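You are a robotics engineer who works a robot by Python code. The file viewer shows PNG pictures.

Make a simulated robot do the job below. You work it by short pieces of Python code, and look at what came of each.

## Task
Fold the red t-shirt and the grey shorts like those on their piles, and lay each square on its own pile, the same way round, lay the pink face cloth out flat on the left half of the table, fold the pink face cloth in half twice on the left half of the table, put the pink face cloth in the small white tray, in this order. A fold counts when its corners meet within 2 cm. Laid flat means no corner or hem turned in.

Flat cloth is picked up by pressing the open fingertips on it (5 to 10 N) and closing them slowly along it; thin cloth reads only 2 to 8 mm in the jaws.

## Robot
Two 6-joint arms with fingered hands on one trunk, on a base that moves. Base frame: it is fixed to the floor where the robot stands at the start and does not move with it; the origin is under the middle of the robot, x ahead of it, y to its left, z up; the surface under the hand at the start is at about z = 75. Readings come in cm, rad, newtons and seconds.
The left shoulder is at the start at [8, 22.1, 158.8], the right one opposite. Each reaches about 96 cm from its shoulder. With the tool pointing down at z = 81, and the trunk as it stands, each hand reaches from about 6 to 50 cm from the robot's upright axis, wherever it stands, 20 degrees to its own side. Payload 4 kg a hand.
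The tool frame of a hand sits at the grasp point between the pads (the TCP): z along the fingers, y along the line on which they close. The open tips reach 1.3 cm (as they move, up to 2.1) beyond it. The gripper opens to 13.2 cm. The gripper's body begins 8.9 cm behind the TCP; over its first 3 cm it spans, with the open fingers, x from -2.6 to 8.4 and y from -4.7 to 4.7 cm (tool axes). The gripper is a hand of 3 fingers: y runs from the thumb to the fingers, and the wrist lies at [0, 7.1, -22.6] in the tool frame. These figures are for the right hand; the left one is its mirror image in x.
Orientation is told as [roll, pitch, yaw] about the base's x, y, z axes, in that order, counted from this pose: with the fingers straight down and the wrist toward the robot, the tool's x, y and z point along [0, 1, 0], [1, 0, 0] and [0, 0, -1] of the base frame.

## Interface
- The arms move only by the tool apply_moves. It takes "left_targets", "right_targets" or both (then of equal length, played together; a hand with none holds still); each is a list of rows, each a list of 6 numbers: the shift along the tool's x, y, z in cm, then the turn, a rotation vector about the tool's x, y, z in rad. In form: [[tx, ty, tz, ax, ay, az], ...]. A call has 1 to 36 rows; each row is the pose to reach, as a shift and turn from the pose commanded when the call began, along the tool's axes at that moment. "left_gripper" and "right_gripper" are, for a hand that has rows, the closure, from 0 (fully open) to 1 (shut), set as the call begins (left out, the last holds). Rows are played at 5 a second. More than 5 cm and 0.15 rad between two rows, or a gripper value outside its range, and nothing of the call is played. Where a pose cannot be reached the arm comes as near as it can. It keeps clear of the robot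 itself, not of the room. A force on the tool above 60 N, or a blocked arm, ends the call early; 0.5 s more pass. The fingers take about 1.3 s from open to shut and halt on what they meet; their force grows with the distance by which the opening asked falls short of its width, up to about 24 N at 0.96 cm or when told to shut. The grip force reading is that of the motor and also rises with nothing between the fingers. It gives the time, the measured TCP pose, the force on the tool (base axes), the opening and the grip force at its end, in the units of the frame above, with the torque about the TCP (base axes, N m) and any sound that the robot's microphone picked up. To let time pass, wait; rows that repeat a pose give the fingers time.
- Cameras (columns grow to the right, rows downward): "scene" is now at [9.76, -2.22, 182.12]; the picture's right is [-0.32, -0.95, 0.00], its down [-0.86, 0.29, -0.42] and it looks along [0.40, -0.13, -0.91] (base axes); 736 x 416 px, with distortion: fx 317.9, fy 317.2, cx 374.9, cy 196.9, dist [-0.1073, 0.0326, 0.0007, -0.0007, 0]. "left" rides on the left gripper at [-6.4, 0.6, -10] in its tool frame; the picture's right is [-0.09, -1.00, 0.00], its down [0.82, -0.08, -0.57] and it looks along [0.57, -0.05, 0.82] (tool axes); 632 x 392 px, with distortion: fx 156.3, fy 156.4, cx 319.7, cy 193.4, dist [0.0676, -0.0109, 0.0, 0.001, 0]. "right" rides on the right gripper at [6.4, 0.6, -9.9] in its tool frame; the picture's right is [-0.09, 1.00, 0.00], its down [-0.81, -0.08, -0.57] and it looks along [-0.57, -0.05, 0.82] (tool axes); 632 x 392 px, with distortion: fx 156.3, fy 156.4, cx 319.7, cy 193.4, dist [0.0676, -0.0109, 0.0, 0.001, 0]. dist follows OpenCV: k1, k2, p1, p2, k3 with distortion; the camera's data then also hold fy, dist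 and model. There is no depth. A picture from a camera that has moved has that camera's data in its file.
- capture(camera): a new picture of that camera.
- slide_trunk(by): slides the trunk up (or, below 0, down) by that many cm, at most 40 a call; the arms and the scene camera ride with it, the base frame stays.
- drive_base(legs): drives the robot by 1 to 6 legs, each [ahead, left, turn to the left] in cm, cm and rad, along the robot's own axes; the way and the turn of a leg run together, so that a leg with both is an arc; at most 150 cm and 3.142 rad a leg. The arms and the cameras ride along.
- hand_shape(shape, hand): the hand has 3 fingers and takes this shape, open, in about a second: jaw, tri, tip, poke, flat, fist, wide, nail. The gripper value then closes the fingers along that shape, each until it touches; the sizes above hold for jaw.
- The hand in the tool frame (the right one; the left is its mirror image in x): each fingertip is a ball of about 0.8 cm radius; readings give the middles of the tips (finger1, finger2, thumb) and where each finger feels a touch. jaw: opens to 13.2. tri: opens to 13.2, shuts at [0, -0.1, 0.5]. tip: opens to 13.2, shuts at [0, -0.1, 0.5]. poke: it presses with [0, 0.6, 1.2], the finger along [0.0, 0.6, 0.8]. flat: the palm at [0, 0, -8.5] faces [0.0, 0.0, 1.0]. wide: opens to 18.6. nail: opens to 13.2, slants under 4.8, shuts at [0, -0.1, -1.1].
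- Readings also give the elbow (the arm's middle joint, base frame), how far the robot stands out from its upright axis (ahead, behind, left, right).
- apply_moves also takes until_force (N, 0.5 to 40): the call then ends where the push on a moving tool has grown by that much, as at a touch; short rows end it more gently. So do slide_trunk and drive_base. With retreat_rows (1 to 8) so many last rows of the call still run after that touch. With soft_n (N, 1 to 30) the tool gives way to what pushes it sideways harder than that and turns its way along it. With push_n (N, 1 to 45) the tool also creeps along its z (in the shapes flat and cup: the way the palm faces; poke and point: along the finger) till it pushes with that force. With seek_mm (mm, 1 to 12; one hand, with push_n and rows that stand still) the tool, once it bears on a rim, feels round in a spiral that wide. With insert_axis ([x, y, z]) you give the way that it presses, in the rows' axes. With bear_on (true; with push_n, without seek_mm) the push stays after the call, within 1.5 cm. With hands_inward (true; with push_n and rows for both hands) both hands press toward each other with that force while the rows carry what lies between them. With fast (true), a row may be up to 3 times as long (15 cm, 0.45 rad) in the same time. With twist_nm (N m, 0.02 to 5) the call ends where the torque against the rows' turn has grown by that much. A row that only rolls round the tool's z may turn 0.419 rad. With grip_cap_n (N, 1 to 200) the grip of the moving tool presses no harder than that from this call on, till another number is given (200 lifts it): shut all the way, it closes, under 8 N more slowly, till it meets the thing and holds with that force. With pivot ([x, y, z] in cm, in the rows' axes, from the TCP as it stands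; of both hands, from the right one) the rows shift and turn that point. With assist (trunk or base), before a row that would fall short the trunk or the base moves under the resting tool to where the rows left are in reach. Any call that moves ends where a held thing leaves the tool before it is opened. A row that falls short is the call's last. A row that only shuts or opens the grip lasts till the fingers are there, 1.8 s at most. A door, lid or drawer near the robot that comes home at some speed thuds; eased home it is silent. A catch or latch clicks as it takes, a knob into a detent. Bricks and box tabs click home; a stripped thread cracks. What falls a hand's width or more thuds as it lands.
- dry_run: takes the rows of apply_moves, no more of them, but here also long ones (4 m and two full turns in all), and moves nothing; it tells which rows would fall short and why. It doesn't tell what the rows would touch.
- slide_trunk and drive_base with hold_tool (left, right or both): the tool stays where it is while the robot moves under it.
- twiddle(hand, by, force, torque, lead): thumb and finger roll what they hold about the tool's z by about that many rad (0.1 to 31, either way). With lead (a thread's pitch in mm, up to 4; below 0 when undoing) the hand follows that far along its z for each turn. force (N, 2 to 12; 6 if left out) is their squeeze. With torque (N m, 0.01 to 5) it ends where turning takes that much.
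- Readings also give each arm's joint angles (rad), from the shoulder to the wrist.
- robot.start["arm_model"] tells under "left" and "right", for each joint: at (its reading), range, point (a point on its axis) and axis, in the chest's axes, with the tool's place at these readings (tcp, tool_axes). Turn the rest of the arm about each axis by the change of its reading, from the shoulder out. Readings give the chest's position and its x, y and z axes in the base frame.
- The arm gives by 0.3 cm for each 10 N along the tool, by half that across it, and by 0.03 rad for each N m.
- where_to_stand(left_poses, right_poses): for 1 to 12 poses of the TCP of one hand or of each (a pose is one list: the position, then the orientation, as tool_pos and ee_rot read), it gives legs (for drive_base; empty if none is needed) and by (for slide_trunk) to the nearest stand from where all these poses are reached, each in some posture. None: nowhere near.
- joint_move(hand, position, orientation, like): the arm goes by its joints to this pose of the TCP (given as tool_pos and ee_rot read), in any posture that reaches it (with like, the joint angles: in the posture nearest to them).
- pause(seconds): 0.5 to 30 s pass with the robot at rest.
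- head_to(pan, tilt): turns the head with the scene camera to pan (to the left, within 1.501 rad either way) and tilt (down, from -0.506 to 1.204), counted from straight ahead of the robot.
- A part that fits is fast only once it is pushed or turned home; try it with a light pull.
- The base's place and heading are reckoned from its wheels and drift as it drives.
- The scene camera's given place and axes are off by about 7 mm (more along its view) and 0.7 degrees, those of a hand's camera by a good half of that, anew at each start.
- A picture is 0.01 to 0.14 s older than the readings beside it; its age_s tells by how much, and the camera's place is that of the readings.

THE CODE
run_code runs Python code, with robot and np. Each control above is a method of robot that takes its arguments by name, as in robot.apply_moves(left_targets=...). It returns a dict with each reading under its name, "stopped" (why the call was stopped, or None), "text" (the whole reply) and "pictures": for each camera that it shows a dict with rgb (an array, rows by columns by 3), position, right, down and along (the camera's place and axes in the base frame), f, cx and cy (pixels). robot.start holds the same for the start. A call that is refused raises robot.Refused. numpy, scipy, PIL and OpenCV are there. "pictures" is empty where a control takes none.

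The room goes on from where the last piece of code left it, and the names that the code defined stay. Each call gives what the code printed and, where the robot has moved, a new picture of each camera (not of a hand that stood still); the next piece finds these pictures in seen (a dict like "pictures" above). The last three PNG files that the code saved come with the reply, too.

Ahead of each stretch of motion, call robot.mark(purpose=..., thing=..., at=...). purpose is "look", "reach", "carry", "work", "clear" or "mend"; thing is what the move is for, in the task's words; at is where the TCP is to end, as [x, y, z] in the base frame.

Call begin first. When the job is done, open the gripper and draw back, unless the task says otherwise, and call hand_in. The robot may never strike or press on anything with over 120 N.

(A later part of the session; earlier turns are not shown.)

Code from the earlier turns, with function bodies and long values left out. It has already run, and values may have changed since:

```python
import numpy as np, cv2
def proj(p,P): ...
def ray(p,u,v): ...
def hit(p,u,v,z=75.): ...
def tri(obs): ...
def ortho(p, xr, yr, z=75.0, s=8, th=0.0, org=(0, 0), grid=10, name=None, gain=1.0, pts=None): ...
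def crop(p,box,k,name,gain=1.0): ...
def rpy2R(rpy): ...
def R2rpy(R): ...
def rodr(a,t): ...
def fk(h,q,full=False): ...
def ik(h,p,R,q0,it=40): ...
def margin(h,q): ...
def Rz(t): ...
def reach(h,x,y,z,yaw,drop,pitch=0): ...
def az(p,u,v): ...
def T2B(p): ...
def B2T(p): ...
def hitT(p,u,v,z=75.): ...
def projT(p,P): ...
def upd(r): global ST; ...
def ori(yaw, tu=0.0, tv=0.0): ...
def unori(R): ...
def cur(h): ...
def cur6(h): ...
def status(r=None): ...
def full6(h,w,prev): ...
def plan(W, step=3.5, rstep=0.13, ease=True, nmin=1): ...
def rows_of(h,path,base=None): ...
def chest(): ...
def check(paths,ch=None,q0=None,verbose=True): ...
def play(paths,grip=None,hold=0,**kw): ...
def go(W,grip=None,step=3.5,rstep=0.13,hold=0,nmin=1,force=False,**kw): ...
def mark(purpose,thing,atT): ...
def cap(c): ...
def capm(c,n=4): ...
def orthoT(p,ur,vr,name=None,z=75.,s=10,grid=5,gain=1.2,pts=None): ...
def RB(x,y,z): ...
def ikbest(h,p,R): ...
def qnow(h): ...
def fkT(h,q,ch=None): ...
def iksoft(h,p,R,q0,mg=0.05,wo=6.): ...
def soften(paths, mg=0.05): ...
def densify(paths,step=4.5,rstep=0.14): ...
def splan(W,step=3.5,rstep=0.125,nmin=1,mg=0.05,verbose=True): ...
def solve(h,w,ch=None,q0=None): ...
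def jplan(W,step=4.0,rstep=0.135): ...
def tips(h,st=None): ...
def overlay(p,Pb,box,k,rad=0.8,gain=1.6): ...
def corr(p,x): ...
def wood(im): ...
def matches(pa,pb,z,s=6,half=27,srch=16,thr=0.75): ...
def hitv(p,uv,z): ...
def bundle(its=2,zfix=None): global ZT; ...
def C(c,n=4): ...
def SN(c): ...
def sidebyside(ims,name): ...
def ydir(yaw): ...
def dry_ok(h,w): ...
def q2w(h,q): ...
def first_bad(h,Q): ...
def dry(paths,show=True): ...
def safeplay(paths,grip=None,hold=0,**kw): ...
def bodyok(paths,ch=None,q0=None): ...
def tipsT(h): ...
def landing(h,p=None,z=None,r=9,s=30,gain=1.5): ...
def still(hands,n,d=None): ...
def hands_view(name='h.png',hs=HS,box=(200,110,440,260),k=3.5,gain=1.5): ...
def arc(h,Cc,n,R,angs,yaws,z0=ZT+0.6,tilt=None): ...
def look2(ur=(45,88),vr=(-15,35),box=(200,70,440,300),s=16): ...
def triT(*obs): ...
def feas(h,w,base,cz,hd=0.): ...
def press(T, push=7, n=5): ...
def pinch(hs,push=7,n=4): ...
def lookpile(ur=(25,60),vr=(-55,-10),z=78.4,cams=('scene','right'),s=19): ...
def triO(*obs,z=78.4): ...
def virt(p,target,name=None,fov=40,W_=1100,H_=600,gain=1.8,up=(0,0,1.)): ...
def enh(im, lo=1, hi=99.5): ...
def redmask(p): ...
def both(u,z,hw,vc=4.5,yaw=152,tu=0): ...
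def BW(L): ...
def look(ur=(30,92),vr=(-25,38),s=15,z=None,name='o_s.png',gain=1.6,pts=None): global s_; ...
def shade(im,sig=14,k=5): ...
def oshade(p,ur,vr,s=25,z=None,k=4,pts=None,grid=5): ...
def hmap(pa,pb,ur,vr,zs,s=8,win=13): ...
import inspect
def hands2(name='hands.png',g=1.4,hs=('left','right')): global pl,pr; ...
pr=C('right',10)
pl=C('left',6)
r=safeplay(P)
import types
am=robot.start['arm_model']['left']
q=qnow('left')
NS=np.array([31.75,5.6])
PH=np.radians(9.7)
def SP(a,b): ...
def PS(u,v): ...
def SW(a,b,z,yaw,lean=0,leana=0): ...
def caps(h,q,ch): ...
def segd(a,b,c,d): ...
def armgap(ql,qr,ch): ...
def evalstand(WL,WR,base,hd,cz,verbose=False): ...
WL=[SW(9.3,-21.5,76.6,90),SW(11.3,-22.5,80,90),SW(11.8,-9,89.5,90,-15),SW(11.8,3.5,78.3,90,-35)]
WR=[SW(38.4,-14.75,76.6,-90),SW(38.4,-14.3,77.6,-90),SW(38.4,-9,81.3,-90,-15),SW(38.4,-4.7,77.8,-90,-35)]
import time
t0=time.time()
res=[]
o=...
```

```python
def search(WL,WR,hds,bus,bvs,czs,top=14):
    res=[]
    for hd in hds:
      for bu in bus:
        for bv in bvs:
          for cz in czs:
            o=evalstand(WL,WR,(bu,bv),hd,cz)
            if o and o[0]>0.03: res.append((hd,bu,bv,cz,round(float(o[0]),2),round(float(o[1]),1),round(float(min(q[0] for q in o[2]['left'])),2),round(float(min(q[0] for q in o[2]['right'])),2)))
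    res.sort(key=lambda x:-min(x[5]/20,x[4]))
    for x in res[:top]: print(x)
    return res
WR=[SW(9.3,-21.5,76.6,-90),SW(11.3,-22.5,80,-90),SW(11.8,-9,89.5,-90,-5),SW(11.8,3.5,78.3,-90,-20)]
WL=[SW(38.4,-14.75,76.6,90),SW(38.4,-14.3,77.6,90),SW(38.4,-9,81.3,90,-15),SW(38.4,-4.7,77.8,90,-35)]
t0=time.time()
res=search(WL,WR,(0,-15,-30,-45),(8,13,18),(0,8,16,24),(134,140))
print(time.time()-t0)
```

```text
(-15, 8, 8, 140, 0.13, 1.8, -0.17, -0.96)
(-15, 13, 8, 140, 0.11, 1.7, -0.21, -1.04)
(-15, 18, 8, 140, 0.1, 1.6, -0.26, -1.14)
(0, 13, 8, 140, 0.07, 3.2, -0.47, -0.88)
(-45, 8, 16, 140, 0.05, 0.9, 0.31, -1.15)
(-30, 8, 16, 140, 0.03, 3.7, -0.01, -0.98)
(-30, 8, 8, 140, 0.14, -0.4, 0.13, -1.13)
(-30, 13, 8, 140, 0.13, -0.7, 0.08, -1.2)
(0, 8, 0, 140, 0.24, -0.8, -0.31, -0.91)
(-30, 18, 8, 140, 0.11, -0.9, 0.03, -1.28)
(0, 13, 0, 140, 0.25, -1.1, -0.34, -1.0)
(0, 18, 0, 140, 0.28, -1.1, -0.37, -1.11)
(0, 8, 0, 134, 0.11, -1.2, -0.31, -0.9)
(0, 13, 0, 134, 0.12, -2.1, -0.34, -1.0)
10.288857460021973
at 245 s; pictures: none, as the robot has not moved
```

```python
NM=['upper','elb','fore','wristball','wrist','body','cam','fing','thumb']
def gapdetail(ql,qr,ch):
    A=caps('left',ql,ch); B=caps('right',qr,ch)
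    g=[(segd(a[0],a[1],b[0],b[1])-a[2]-b[2],NM[i],NM[j]) for i,a in enumerate(A) for j,b in enumerate(B)]
    g.sort(); return [(round(float(x[0]),1),x[1],x[2]) for x in g[:2]]
def detail(WL,WR,base,hd,cz):
    o=evalstand(WL,WR,base,hd,cz,True)
    if o is None: print('infeasible'); return
    ch=(np.array([base[0],base[1],cz]),Rz(np.radians(hd)))
    for ql,qr in zip(o[2]['left'],o[2]['right']): print(gapdetail(ql,qr,ch))
detail(WL,WR,(10,10),-10,140)
WR=[SW(9.3,-21.5,76.6,-90),SW(11.3,-22.5,80,-90),SW(11.8,-9,89.5,-90,10),SW(11.8,3.5,78.3,-90,-10)]
res=search(WL,WR,(5,-5,-15,-25),(8,13),(4,8,12,16),(138,142))
```

```text
left [[-0.31  0.56  0.8   0.65 -1.    1.97]
 [-0.3   0.53  0.88  0.64 -1.04  1.99]
 [-0.13  0.32  1.24  0.91 -1.18  1.85]
 [ 0.07  0.27  1.04  1.37 -1.25  1.38]]
right [[ 0.07 -0.14  1.74  0.66 -1.86  1.26]
 [ 0.07 -0.08  1.78  0.68 -1.94  1.33]
 [-0.38 -0.11  2.1   0.65 -1.89  1.85]
 [-0.89 -0.    1.68  0.3  -1.49  2.12]]
[(16.4, 'body', 'cam'), (17.2, 'wrist', 'cam')]
[(15.0, 'body', 'cam'), (15.7, 'wrist', 'cam')]
[(12.1, 'elb', 'body'), (12.9, 'elb', 'thumb')]
[(3.5, 'elb', 'wristball'), (3.6, 'elb', 'body')]
(-5, 8, 4, 142, 0.22, 4.7, -0.29, -0.82)
(5, 13, 4, 142, 0.19, 5.2, -0.49, -0.8)
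(-5, 13, 4, 142, 0.21, 3.7, -0.32, -0.92)
(-15, 8, 8, 142, 0.17, 4.8, -0.17, -0.87)
(-15, 8, 4, 142, 0.24, 3.2, -0.1, -0.95)
(-25, 8, 8, 142, 0.19, 3.1, 0.02, -0.99)
(-15, 13, 8, 142, 0.15, 4.1, -0.21, -0.95)
(-5, 8, 4, 138, 0.13, 2.9, -0.29, -0.82)
(-5, 13, 8, 142, 0.13, 5.4, -0.39, -0.84)
(-25, 13, 8, 142, 0.17, 2.6, -0.02, -1.06)
(-25, 8, 12, 142, 0.12, 5.0, -0.05, -0.91)
(-5, 13, 4, 138, 0.13, 2.2, -0.32, -0.92)
(-15, 13, 4, 142, 0.23, 2.2, -0.14, -1.03)
(-15, 8, 12, 142, 0.1, 6.5, -0.24, -0.79)
at 245 s; pictures: none, as the robot has not moved
```

```python
WRr=[SW(9.3,-21.5,76.6,-90),SW(11.3,-22.5,80,-90),SW(11.8,-9,89.5,-90,10),SW(11.8,3.8,78.3,-90,-10)]
WLr=[SW(38.4,-14.75,76.6,90),SW(38.4,-14.3,77.6,90),SW(38.4,-9,81.3,90,-15),SW(38.4,-5.2,77.8,90,-35)]
WLl=[SW(12.5,21.3,76.6,90),SW(11.8,22.5,80,90),SW(11.8,9,89.5,90,-10),SW(11.8,-3.5,78.6,90,10)]
WRl=[SW(40,13.5,76.6,-90),SW(40,13.3,77.6,-90),SW(39.6,8.5,81.3,-90,15),SW(39.4,4.2,77.8,-90,35)]
for hd in (5,9.7,14):
  for base in [(10,1.9),(13,2.4),(16,2.9),(13,4),(13,1)]:
    for cz in (144.1,):
        a=evalstand(WLr,WRr,base,hd,cz); b=evalstand(WLl,WRl,base,hd,cz)
        print(hd,base,cz,None if a is None else np.round(a[:2],2),None if b is None else np.round(b[:2],2))
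detail(WLr,WRr,(14,2.6),9.7,144.1); detail(WLl,WRl,(14,2.6),9.7,144.1)
```

```text
5 (10, 1.9) 144.1 None None
5 (13, 2.4) 144.1 [0.24 4.41] None
5 (16, 2.9) 144.1 [-1.    4.32] None
5 (13, 4) 144.1 [0.06 5.1 ] None
5 (13, 1) 144.1 [0.31 3.81] None
9.7 (10, 1.9) 144.1 None None
9.7 (13, 2.4) 144.1 None None
9.7 (16, 2.9) 144.1 [-1.    4.64] [-1.    5.65]
9.7 (13, 4) 144.1 None None
9.7 (13, 1) 144.1 None None
14 (10, 1.9) 144.1 None None
14 (13, 2.4) 144.1 None None
14 (16, 2.9) 144.1 None [-1.    5.21]
14 (13, 4) 144.1 None [0.27 4.87]
14 (13, 1) 144.1 None None
infeasible
infeasible
at 245 s; pictures: none, as the robot has not moved
```

```python
for hd in (9.7,):
  for base in [(10,1.9),(12,2.2),(13.5,2.5),(15,2.7)]:
    for cz in (142,140.5,139):
        a=evalstand(WLr,WRr,base,hd,cz); b=evalstand(WLl,WRl,base,hd,cz)
        print(hd,base,cz,None if a is None else np.round(a[:2],2),None if b is None else np.round(b[:2],2))
detail(WLr,WRr,(13,2.4),9.7,141); detail(WLl,WRl,(13,2.4),9.7,141)
```

```text
9.7 (10, 1.9) 142 None None
9.7 (10, 1.9) 140.5 None None
9.7 (10, 1.9) 139 None None
9.7 (12, 2.2) 142 None None
9.7 (12, 2.2) 140.5 [-1.    4.15] None
9.7 (12, 2.2) 139 [-1.    3.45] [0.15 4.58]
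9.7 (13.5, 2.5) 142 [-1.    4.34] [0.12 5.32]
9.7 (13.5, 2.5) 140.5 [-1.    3.92] [-1.    4.98]
9.7 (13.5, 2.5) 139 [-1.    3.08] [-1.    4.06]
9.7 (15, 2.7) 142 [-1.    4.35] [-1.    5.24]
9.7 (15, 2.7) 140.5 [-1.    3.52] [-1.    4.52]
9.7 (15, 2.7) 139 [-1.    2.81] [-1.    3.77]
left [[-0.54  0.7   0.52  0.74 -0.96  1.76]
 [-0.54  0.65  0.63  0.71 -1.02  1.81]
 [-0.36  0.43  1.04  0.95 -1.22  1.7 ]
 [-0.17  0.46  0.71  1.39 -1.31  1.22]]
right [[ 0.31 -0.44  1.94  0.67 -1.72  1.29]
 [ 0.33 -0.39  2.01  0.68 -1.82  1.35]
 [-0.09 -0.39  2.25  0.88 -1.69  1.85]
 [-0.78 -0.16  1.8   0.38 -1.28  2.31]]
[(16.4, 'body', 'cam'), (17.2, 'wrist', 'cam')]
[(15.0, 'body', 'cam'), (15.7, 'wrist', 'cam')]
[(12.4, 'elb', 'thumb'), (12.6, 'elb', 'body')]
[(4.2, 'elb', 'wristball'), (4.5, 'elb', 'body')]
left [[ 0.26 -0.36  1.89  0.68 -1.71  1.35]
 [ 0.31 -0.38  2.    0.68 -1.81  1.37]
 [-0.1  -0.39  2.25  0.87 -1.68  1.85]
 [-0.78 -0.16  1.81  0.38 -1.29  2.31]]
right [[-0.51  0.76  0.4   0.77 -0.94  1.68]
 [-0.5   0.71  0.54  0.73 -1.    1.74]
 [-0.34  0.47  0.99  0.96 -1.23  1.67]
 [-0.15  0.51  0.64  1.39 -1.33  1.19]]
[(15.2, 'cam', 'body'), (16.2, 'cam', 'wrist')]
[(16.4, 'cam', 'body'), (17.2, 'cam', 'wrist')]
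[(12.8, 'thumb', 'elb'), (13.0, 'body', 'elb')]
[(5.1, 'wristball', 'elb'), (5.6, 'body', 'elb')]
at 245 s; pictures: none, as the robot has not moved
```

```python
for hd in (0,-5):
  for base in [(10,2),(12,2),(12,4),(10,4)]:
        a=evalstand(WLr,WRr,base,hd,144.1); print(hd,base,None if a is None else np.round(a[:2],2))
detail(WLr,WRr,(12,2.5),0,144.1)
```

```text
0 (10, 2) [0.06 4.34]
0 (12, 2) [0.29 3.79]
0 (12, 4) [0.25 4.7 ]
0 (10, 4) None
-5 (10, 2) [0.3  3.47]
-5 (12, 2) [0.3  3.18]
-5 (12, 4) [0.26 4.19]
-5 (10, 4) [0.26 4.36]
left [[-0.38  0.6   0.6   0.75 -0.94  1.74]
 [-0.37  0.56  0.7   0.72 -0.99  1.79]
 [-0.18  0.36  1.07  0.97 -1.2   1.65]
 [ 0.02  0.42  0.68  1.4  -1.32  1.15]]
right [[ 0.06 -0.31  1.76  0.68 -1.63  1.32]
 [ 0.08 -0.26  1.83  0.68 -1.72  1.38]
 [-0.27 -0.27  2.06  0.87 -1.64  1.81]
 [-0.87 -0.04  1.59  0.42 -1.23  2.2 ]]
[(16.4, 'body', 'cam'), (17.2, 'wrist', 'cam')]
[(15.0, 'body', 'cam'), (15.7, 'wrist', 'cam')]
[(12.6, 'elb', 'thumb'), (12.6, 'elb', 'body')]
[(4.0, 'elb', 'wristball'), (5.2, 'elb', 'wrist')]
at 245 s; pictures: none, as the robot has not moved
```

```python
gl=SW(38.5,-14.7,80.5,90); gr=SW(9.3,-22.0,80.5,-82)
mark('reach','red t-shirt',gl[:3])
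r=upd(robot.drive_base(legs=[[6.1,-2.2,0.003]])); status()
P=plan({'left':[(63,13,87,115,0,0),gl+[-1,2,2.5,0,0,0],gl],'right':[(49,-16,86,-98,0,0),gr+[0.5,0,2,0,0,0],gr]},step=4.2); check(P); print(bodyok(P))
r=safeplay(P,grip={'left':0.8,'right':0.8}); status()
def land2(z=75.6,r_=7,s=40,hs=('left','right'),name='land.png'):
    global pl,pr
    ims=[]
    for h in hs:
        p=C(h,5)
        if h=='left': pl=p
        else: pr=p
        ims.append(landing(h,p,z=z,r=r_,s=s))
    sidebyside(ims,name)
land2()
```

```text
t 247.1 stopped None base [12.   3.1] -0.289 chest z 144.19
  left [ 51.8  30.8  89.  135.    0.1   0.2] F [-0.6 -0.7  0. ] w 3.76 gf 0.1 q [ 0.38 -0.23  2.05  0.63 -1.51  2.04]
  right [  52.9  -19.5   89.2 -125.     0.1    0.2] F [ 0.3 -0.4 -0.3] w 3.71 gf 0.0 q [ 0.21 -0.22  2.04  0.64 -1.52  2.04]
 chk left n 12 err 0.01 margin [1.49 0.93 0.52 2.19 0.5  0.85] maxdq [0.11 0.1  0.2  0.02 0.1  0.06] |q5|min 1.07 elbow zmin 107 qend [-0.38  0.54  0.82  0.68 -1.07  1.88]
 chk right n 12 err 0.01 margin [1.66 0.86 0.52 2.15 0.14 0.98] maxdq [0.02 0.01 0.04 0.02 0.06 0.1 ] |q5|min 1.52 elbow zmin 107 qend [ 0.08 -0.29  1.86  0.66 -1.82  1.27]
True
t 250.6 stopped None base [12.   3.1] -0.291 chest z 144.13
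  left [72.4 -2.2 80.2 99.6  0.2 -0. ] F [-1.1 -0.3  0.1] w 2.71 gf 0.0 q [-0.38  0.54  0.82  0.68 -1.06  1.86]
  right [ 44.7 -14.6  80.5 -72.5  -0.2  -0.1] F [-1.2 -0.1 -0.2] w 2.58 gf 0.1 q [ 0.08 -0.29  1.86  0.66 -1.81  1.27]
at 251 s; pictures: scene, right, left, land.png
```

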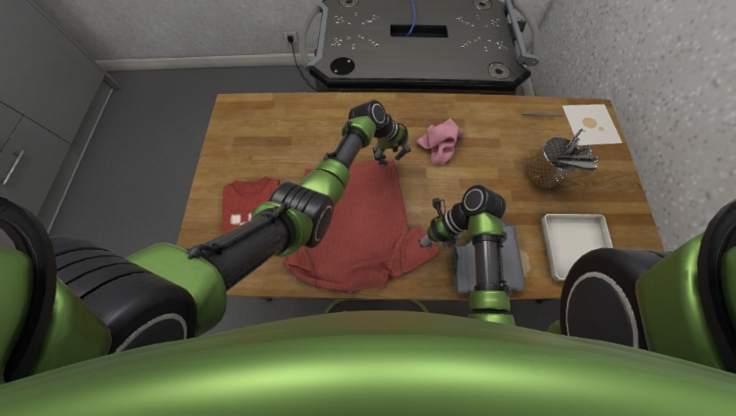

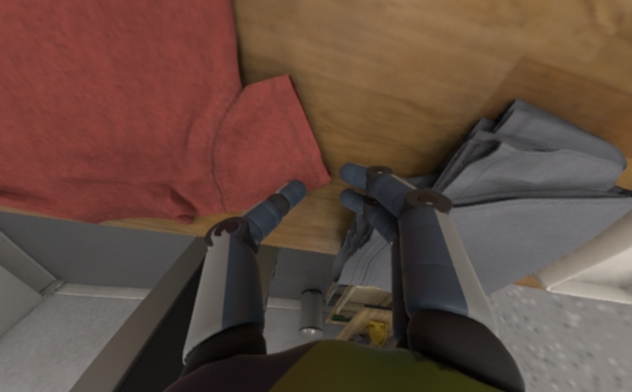

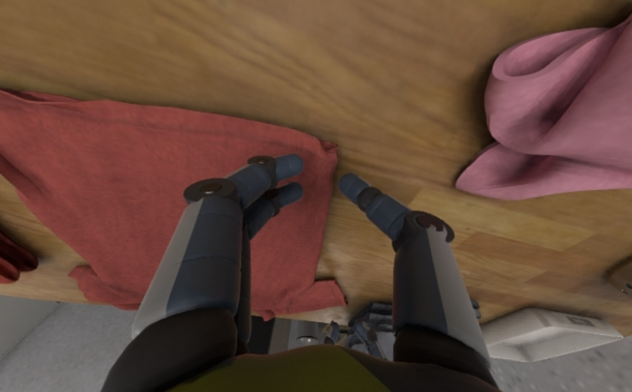

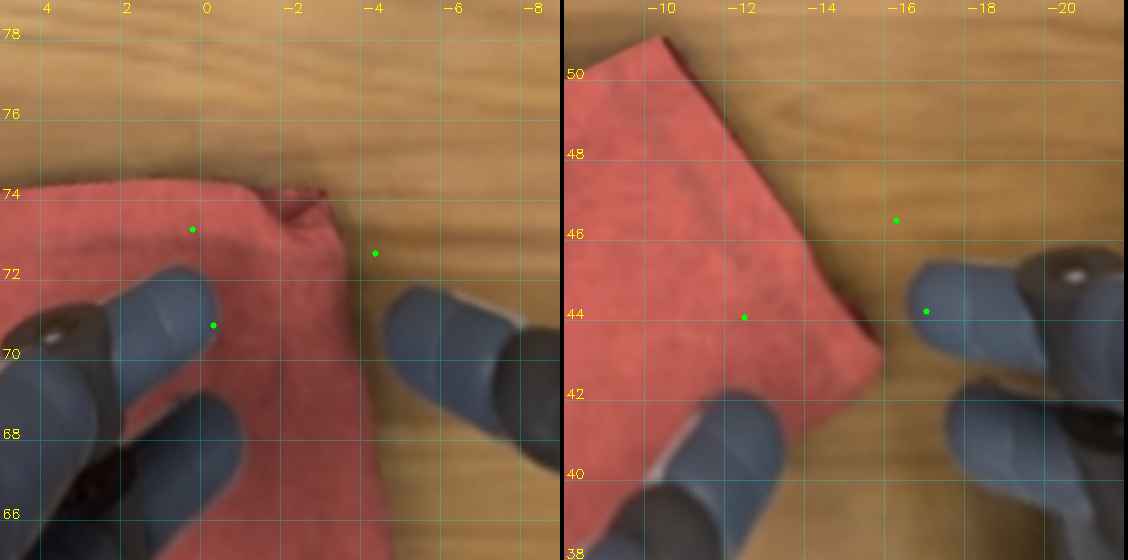

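```python
gl2=np.array([72.1,-2.15,77.1,99.7,0,0]); gr2=np.array([44.7,-13.6,77.1,-72.3,0,0])
P=plan({'left':[gl2],'right':[gr2]},step=2.0); r=play(P)
r=press({'left':gl2,'right':gr2},push=6,n=4); status()
r=pinch(['left','right'],push=6); status()
print(PS(*cur6('left')[:2]),PS(*cur6('right')[:2]))
mark('work','red t-shirt',SW(11,-22.3,80.5,-90)[:3])
P=plan({'left':[SW(38.4,-14.4,77.6,90),SW(38.4,-14.0,78.2,90)],'right':[SW(9.9,-21.5,78.6,-84),SW(11.2,-22.3,80.5,-88)]},step=1.5); check(P); r=safeplay(P); status()
hands2(); look((28,82),(-25,45),16)
```

```text
t 252.9 stopped None base [12.   3.1] -0.289 chest z 144.18
  left [72.  -2.2 76.6 99.6  0.   0.3] F [-1.9  1.8  7.9] w 2.71 gf 0.1 q [-0.38  0.62  0.56  0.75 -0.92  1.72]
  right [ 44.6 -13.6  76.7 -72.5  -0.3   0.1] F [-1.7 -0.3  3.8] w 2.6 gf 0.1 q [ 0.04 -0.27  1.72  0.66 -1.7   1.23]
after slow close {'left': 0.0, 'right': 0.0}
t 255.2 stopped None base [12.   3.1] -0.291 chest z 144.16
  left [72.3 -2.  76.6 99.5  0.   0.2] F [-0.2  1.2  6.6] w 0.0 gf 23.8 q [-0.38  0.61  0.57  0.75 -0.93  1.73]
  right [ 44.6 -13.6  76.5 -72.5  -0.2   0.1] F [0.7 0.1 6. ] w 0.0 gf 24.1 q [ 0.04 -0.27  1.72  0.66 -1.7   1.23]
[ 38.65389591 -14.35214334] [  9.45488635 -21.04757019]
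 chk left n 5 err 0.01 margin [1.49 1.55 0.56 2.12 1.   1.2 ] maxdq [0.   0.02 0.06 0.02 0.03 0.03] |q5|min 0.93 elbow zmin 114 qend [-0.37  0.56  0.73  0.71 -1.01  1.81]
 chk right n 5 err 0.01 margin [1.79 0.88 0.73 2.18 0.25 1.65] maxdq [0.01 0.01 0.04 0.01 0.02 0.04] |q5|min 1.70 elbow zmin 107 qend [ 0.08 -0.26  1.83  0.68 -1.76  1.35]
t 257.0 stopped None base [12.   3.1] -0.291 chest z 144.15
  left [71.8 -1.8 77.8 99.9 -0.1 -0.3] F [0.3 0.1 0.3] w 0.0 gf 24.8 q [-0.37  0.54  0.74  0.72 -1.    1.8 ]
  right [ 46.5 -14.6  80.4 -78.2   0.1   0.4] F [ 1.2 -0.3  0.7] w 0.0 gf 23.5 q [ 0.09 -0.26  1.83  0.68 -1.75  1.34]
at 258 s; pictures: scene, right, left, hands.png, o_s.png
```

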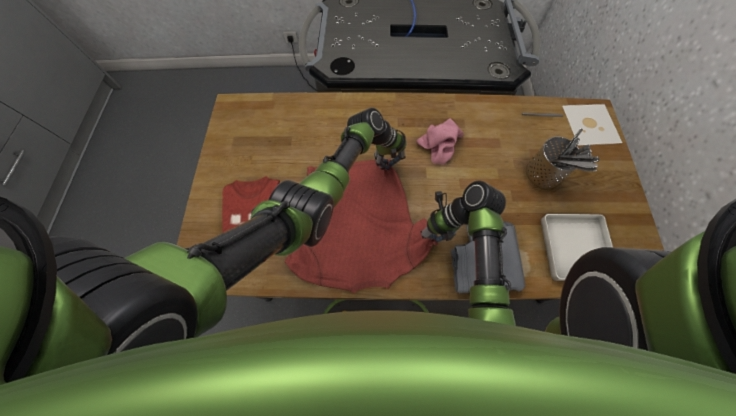

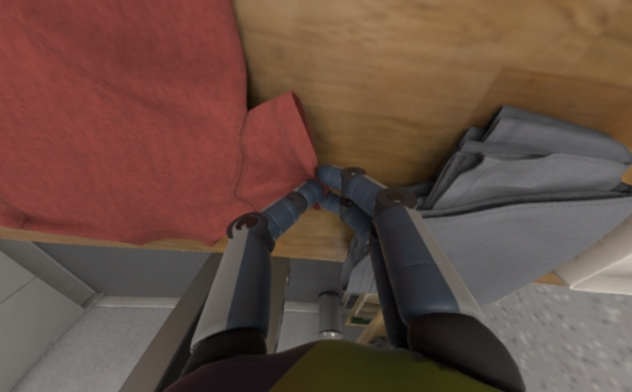

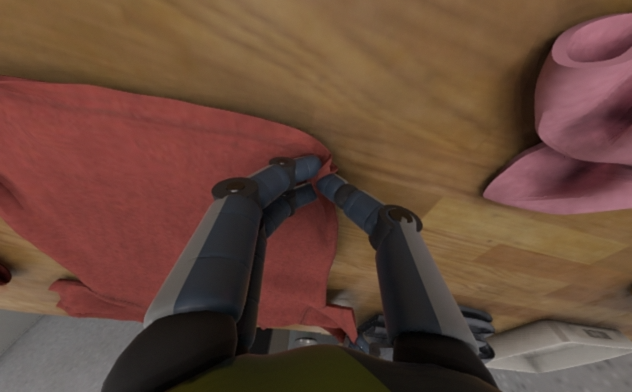

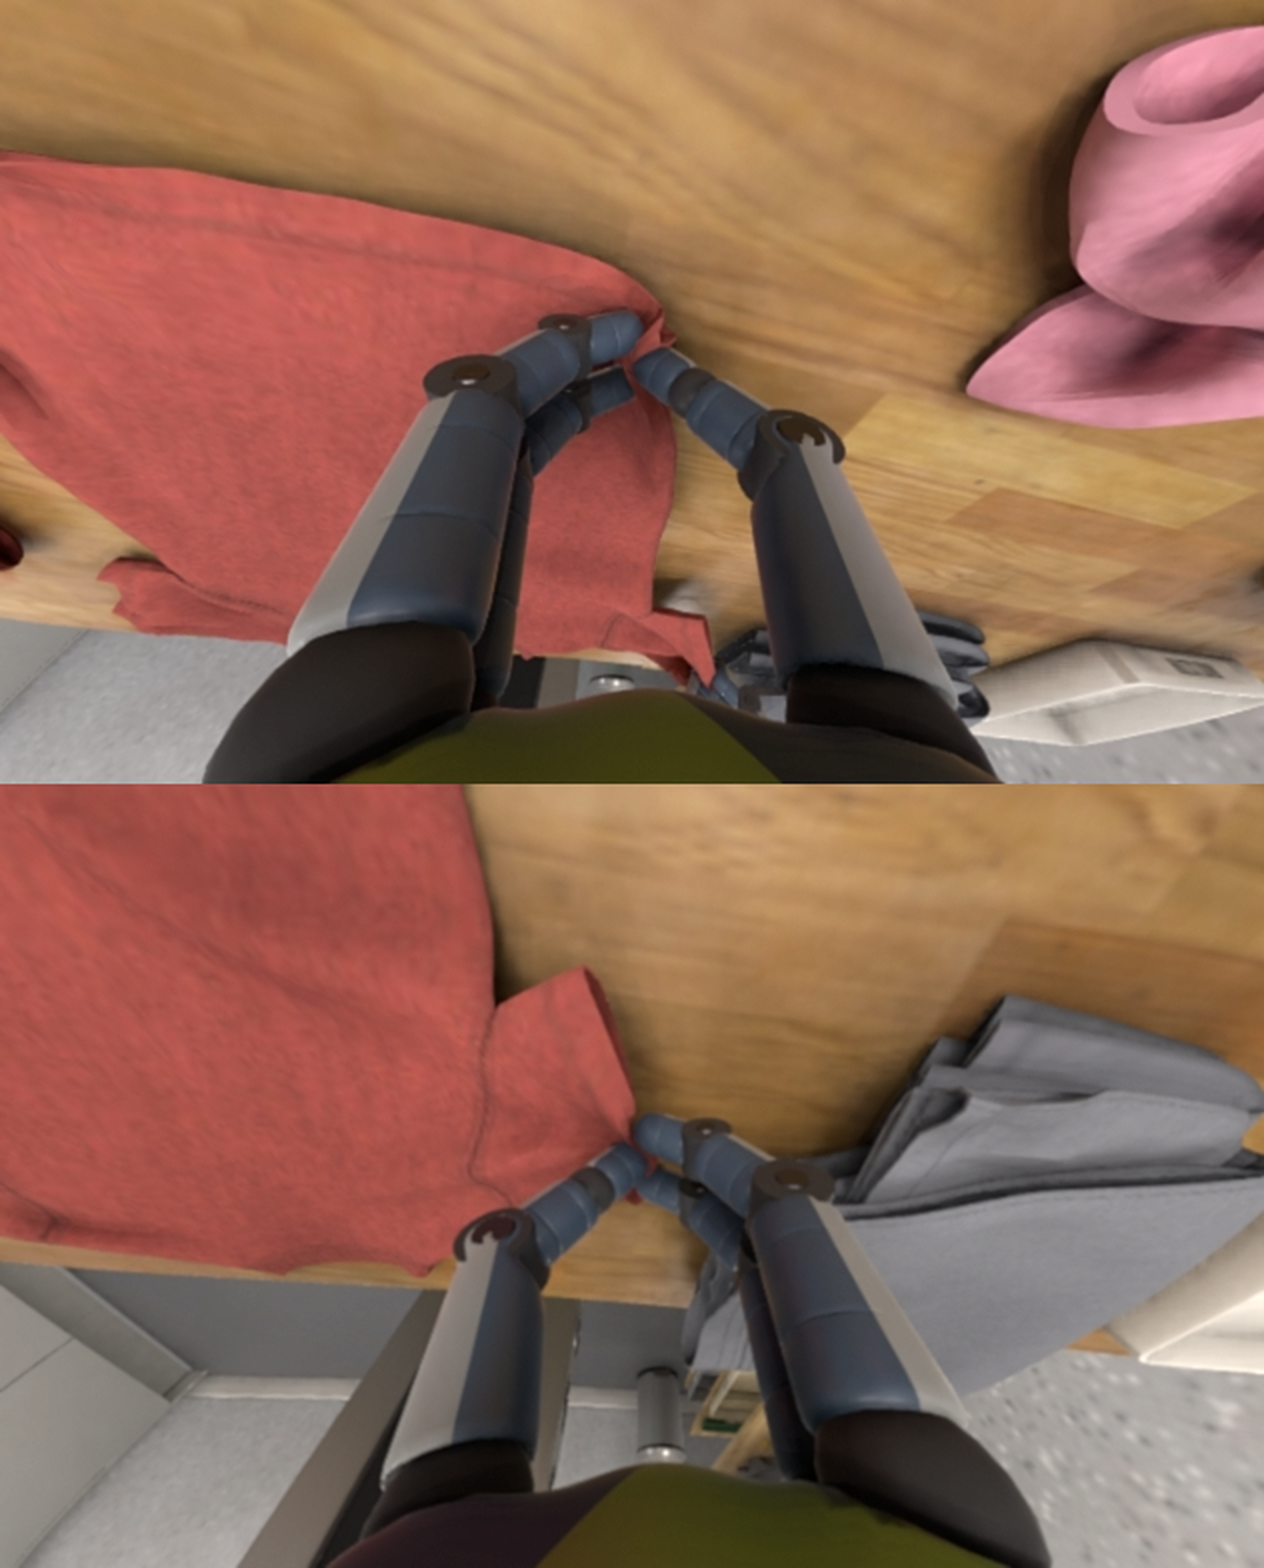

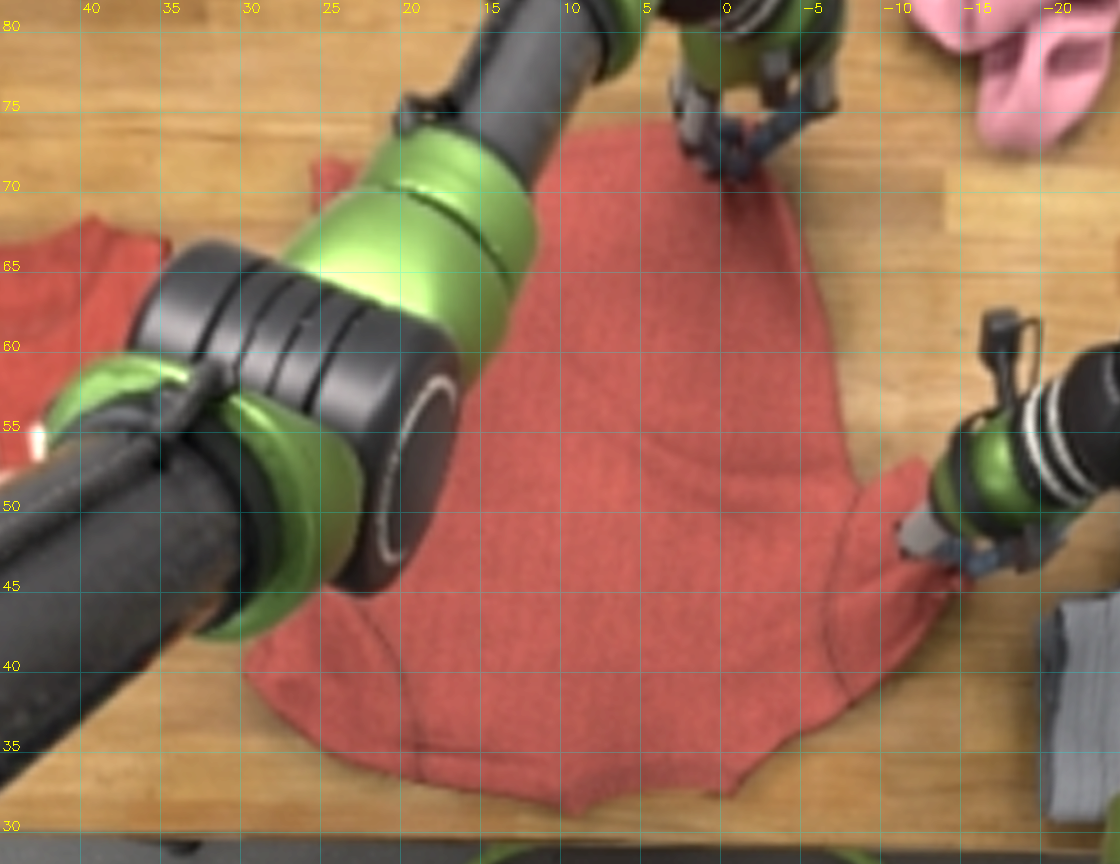

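```python
NS=np.array([31.9,4.55]); PH=np.radians(9.9)
print(PS(*cur6('left')[:2]),PS(*cur6('right')[:2]))
WL=[SW(38.3,-11.0,79.6,90,-3),SW(38.4,-8.3,80.8,90,-13),SW(38.4,-6.4,80.1,90,-23),SW(38.4,-5.1,79.0,90,-31),SW(38.4,-4.5,78.2,90,-35)]
WR=[SW(11.2,-16,85,-90,4),SW(11.2,-9.3,88.6,-92,8),SW(11.2,-4,85.5,-95,2),SW(11.2,0.3,81.2,-97,-5),SW(11.2,3.0,78.5,-98,-10)]
detail(WL,WR,(12,3.1),0,144.1)
P=plan({'left':WL,'right':WR},step=2.6); check(P); print(bodyok(P))
mark('work','red t-shirt',WR[-1][:3])
r=safeplay(P); status()
hands2(); look((28,82),(-25,45),16)
```

```text
[ 38.18172962 -13.14638927] [ 11.11281734 -21.41733166]
left [[-0.32  0.46  0.92  0.74 -1.1   1.81]
 [-0.21  0.37  1.04  0.93 -1.17  1.68]
 [-0.11  0.34  0.99  1.15 -1.22  1.48]
 [-0.04  0.37  0.85  1.32 -1.27  1.29]
 [-0.    0.4   0.72  1.4  -1.3   1.17]]
right [[-0.04 -0.29  1.98  0.78 -1.75  1.56]
 [-0.23 -0.3   2.07  0.84 -1.64  1.79]
 [-0.51 -0.27  1.99  0.67 -1.41  1.99]
 [-0.73 -0.19  1.82  0.49 -1.24  2.18]
 [-0.85 -0.12  1.68  0.37 -1.17  2.3 ]]
[(14.4, 'body', 'cam'), (14.9, 'wrist', 'cam')]
[(13.5, 'elb', 'body'), (13.9, 'elb', 'thumb')]
[(10.1, 'elb', 'body'), (11.6, 'fore', 'body')]
[(7.5, 'elb', 'body'), (8.6, 'elb', 'wrist')]
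[(6.2, 'elb', 'wristball'), (6.7, 'elb', 'body')]
 chk left n 14 err 0.02 margin [1.5  1.49 0.69 1.46 0.7  1.18] maxdq [0.05 0.03 0.07 0.09 0.03 0.08] |q5|min 1.00 elbow zmin 110 qend [ 0.    0.4   0.73  1.4  -1.31  1.17]
 chk right n 14 err 0.00 margin [1.01 0.85 0.5  2.02 0.24 0.7 ] maxdq [0.11 0.04 0.08 0.08 0.1  0.08] |q5|min 1.17 elbow zmin 107 qend [-0.85 -0.12  1.68  0.36 -1.17  2.31]
True
t 261.5 stopped None base [12.   3.1] -0.289 chest z 144.19
  left [ 70.6   6.7  78.2  99.8   5.9 -34.4] F [-0.7 -0.7  0.6] w 0.0 gf 23.8 q [ 0.    0.41  0.71  1.4  -1.31  1.16]
  right [ 42.4   9.6  78.3 -88.1   1.8 -10.1] F [ 0.4 -0.4  0.3] w 0.0 gf 24.4 q [-0.86 -0.11  1.66  0.35 -1.16  2.31]
at 262 s; pictures: scene, right, left, hands.png, o_s.png
```

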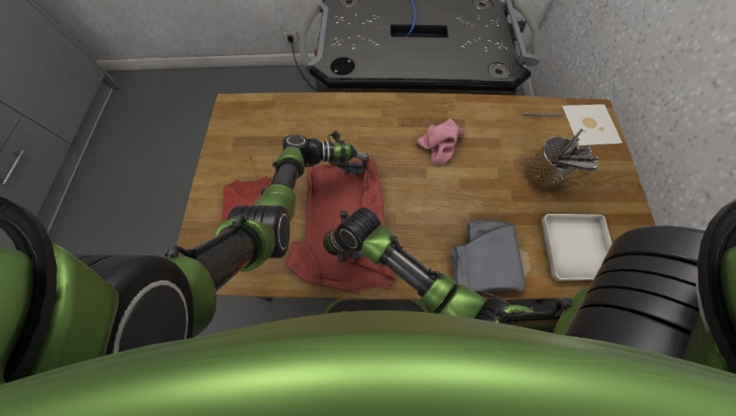

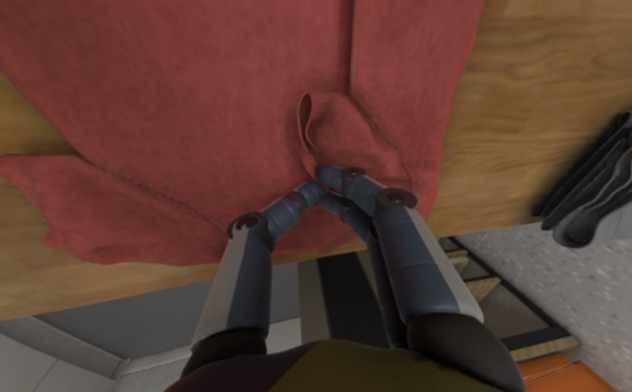

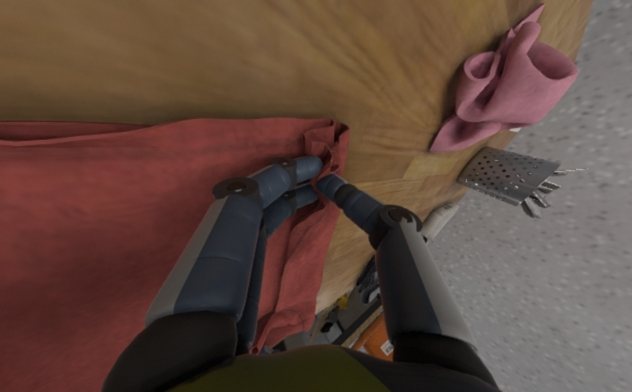

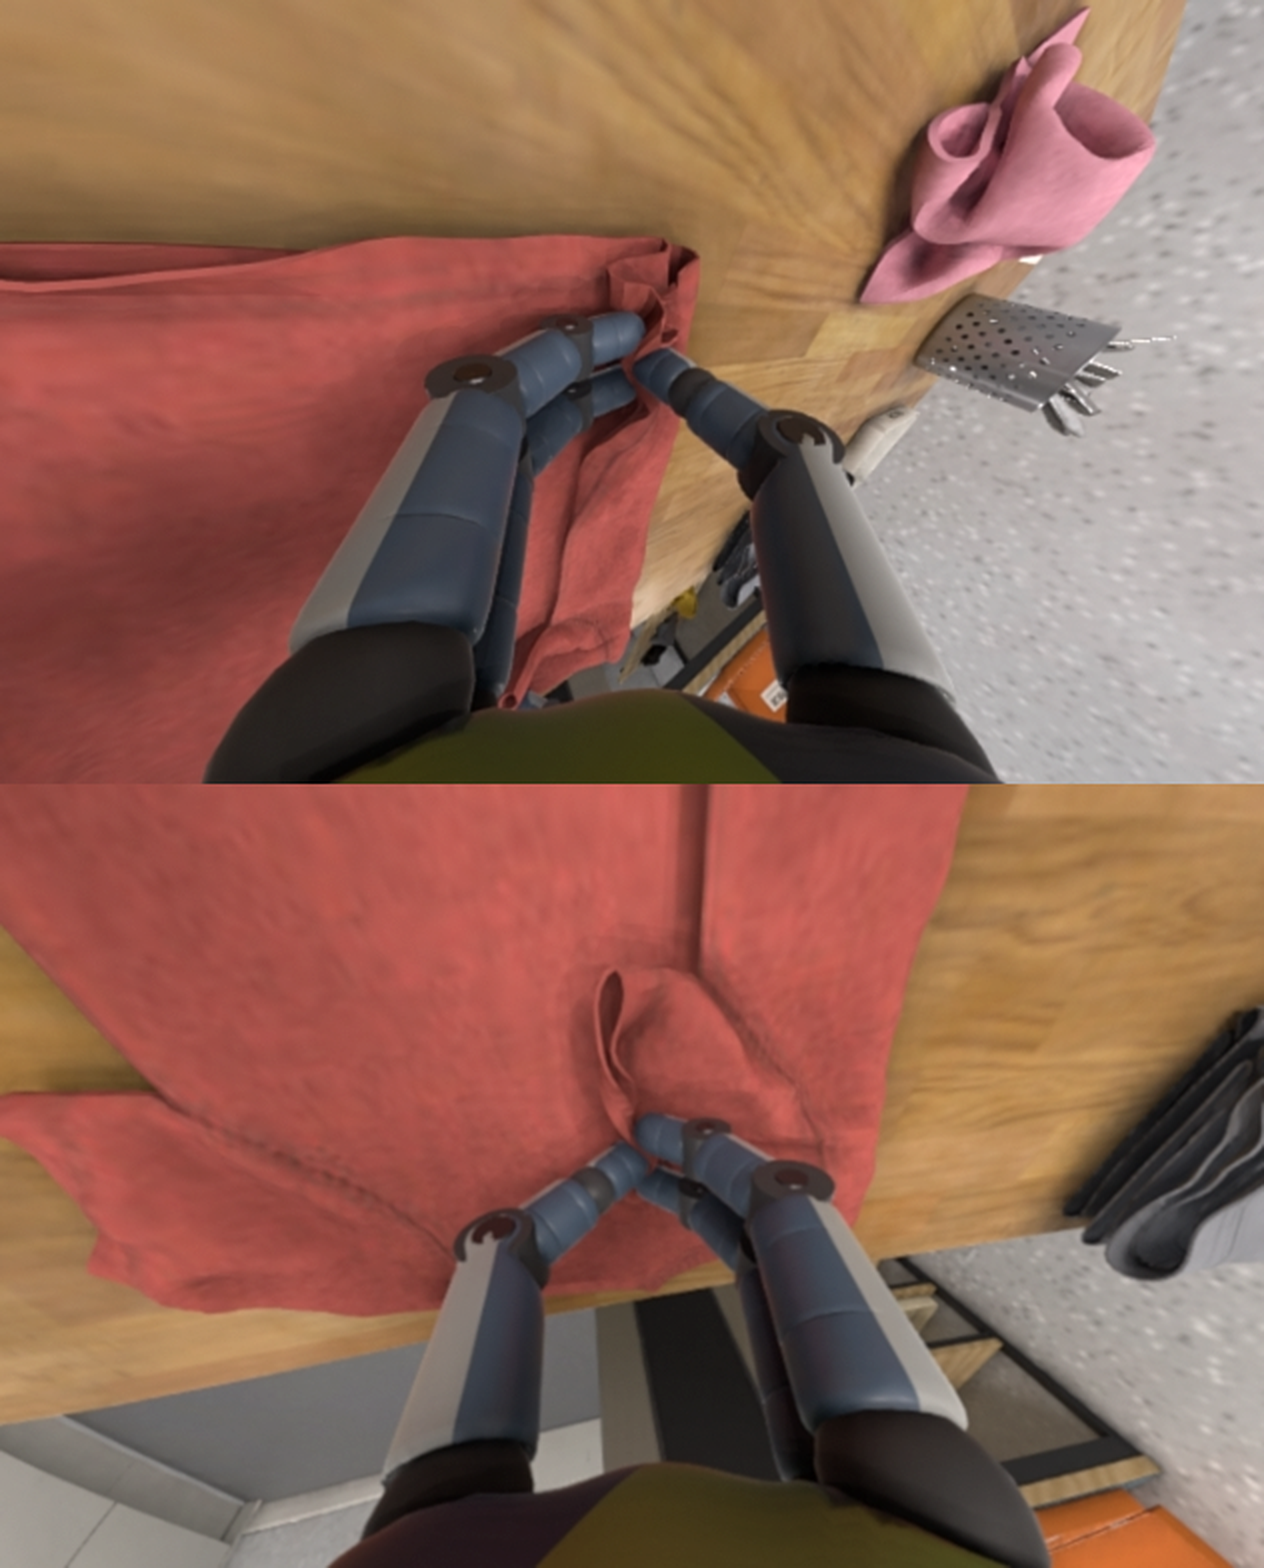

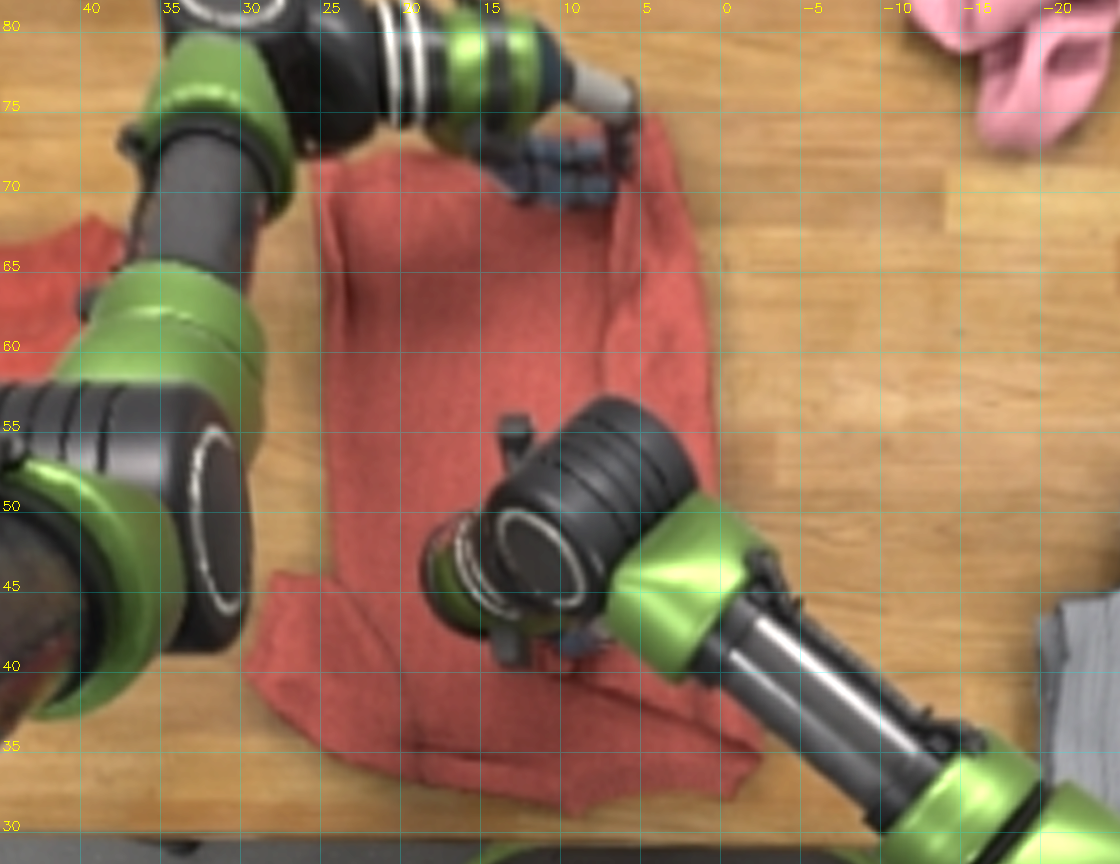

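```python
WR=[SW(10.9,-2,82.5,-96,-3),SW(10.5,-8,86,-94,3),SW(10.3,-8.6,84.6,-94,3),SW(10.3,-4,81.8,-96,-4),SW(10.4,0.6,78.8,-98,-12)]
P=plan({'right':WR},step=2.6); check(P); print(bodyok(P))
mark('work','red t-shirt',WR[-1][:3])
r=safeplay(P); status()
def shirtpts():
    return [tuple(SP(a,b)) for a in np.arange(0,43,3) for b in (-9,0,9)]
hands2(); look((28,82),(-25,45),16,pts=shirtpts())
```

```text
chk right n 12 err 0.00 margin [1.04 0.83 0.54 2.14 0.5  0.71] maxdq [0.13 0.05 0.08 0.1  0.09 0.12] |q5|min 1.16 elbow zmin 107 qend [-0.83 -0.16  1.73  0.34 -1.21  2.29]
True
t 265.1 stopped None base [12.   3.1] -0.291 chest z 144.19
  left [ 70.6   6.7  78.2  99.8   5.9 -34.4] F [ 0.9  0.4 -0.7] w 0.0 gf 23.7 q [ 0.    0.41  0.71  1.4  -1.31  1.16]
  right [ 42.2   6.8  78.8 -88.2   2.1 -12.1] F [-0.8  0.2  0.3] w 0.0 gf 24.3 q [-0.83 -0.15  1.71  0.34 -1.2   2.29]
at 265 s; pictures: scene, right, hands.png, o_s.png
```

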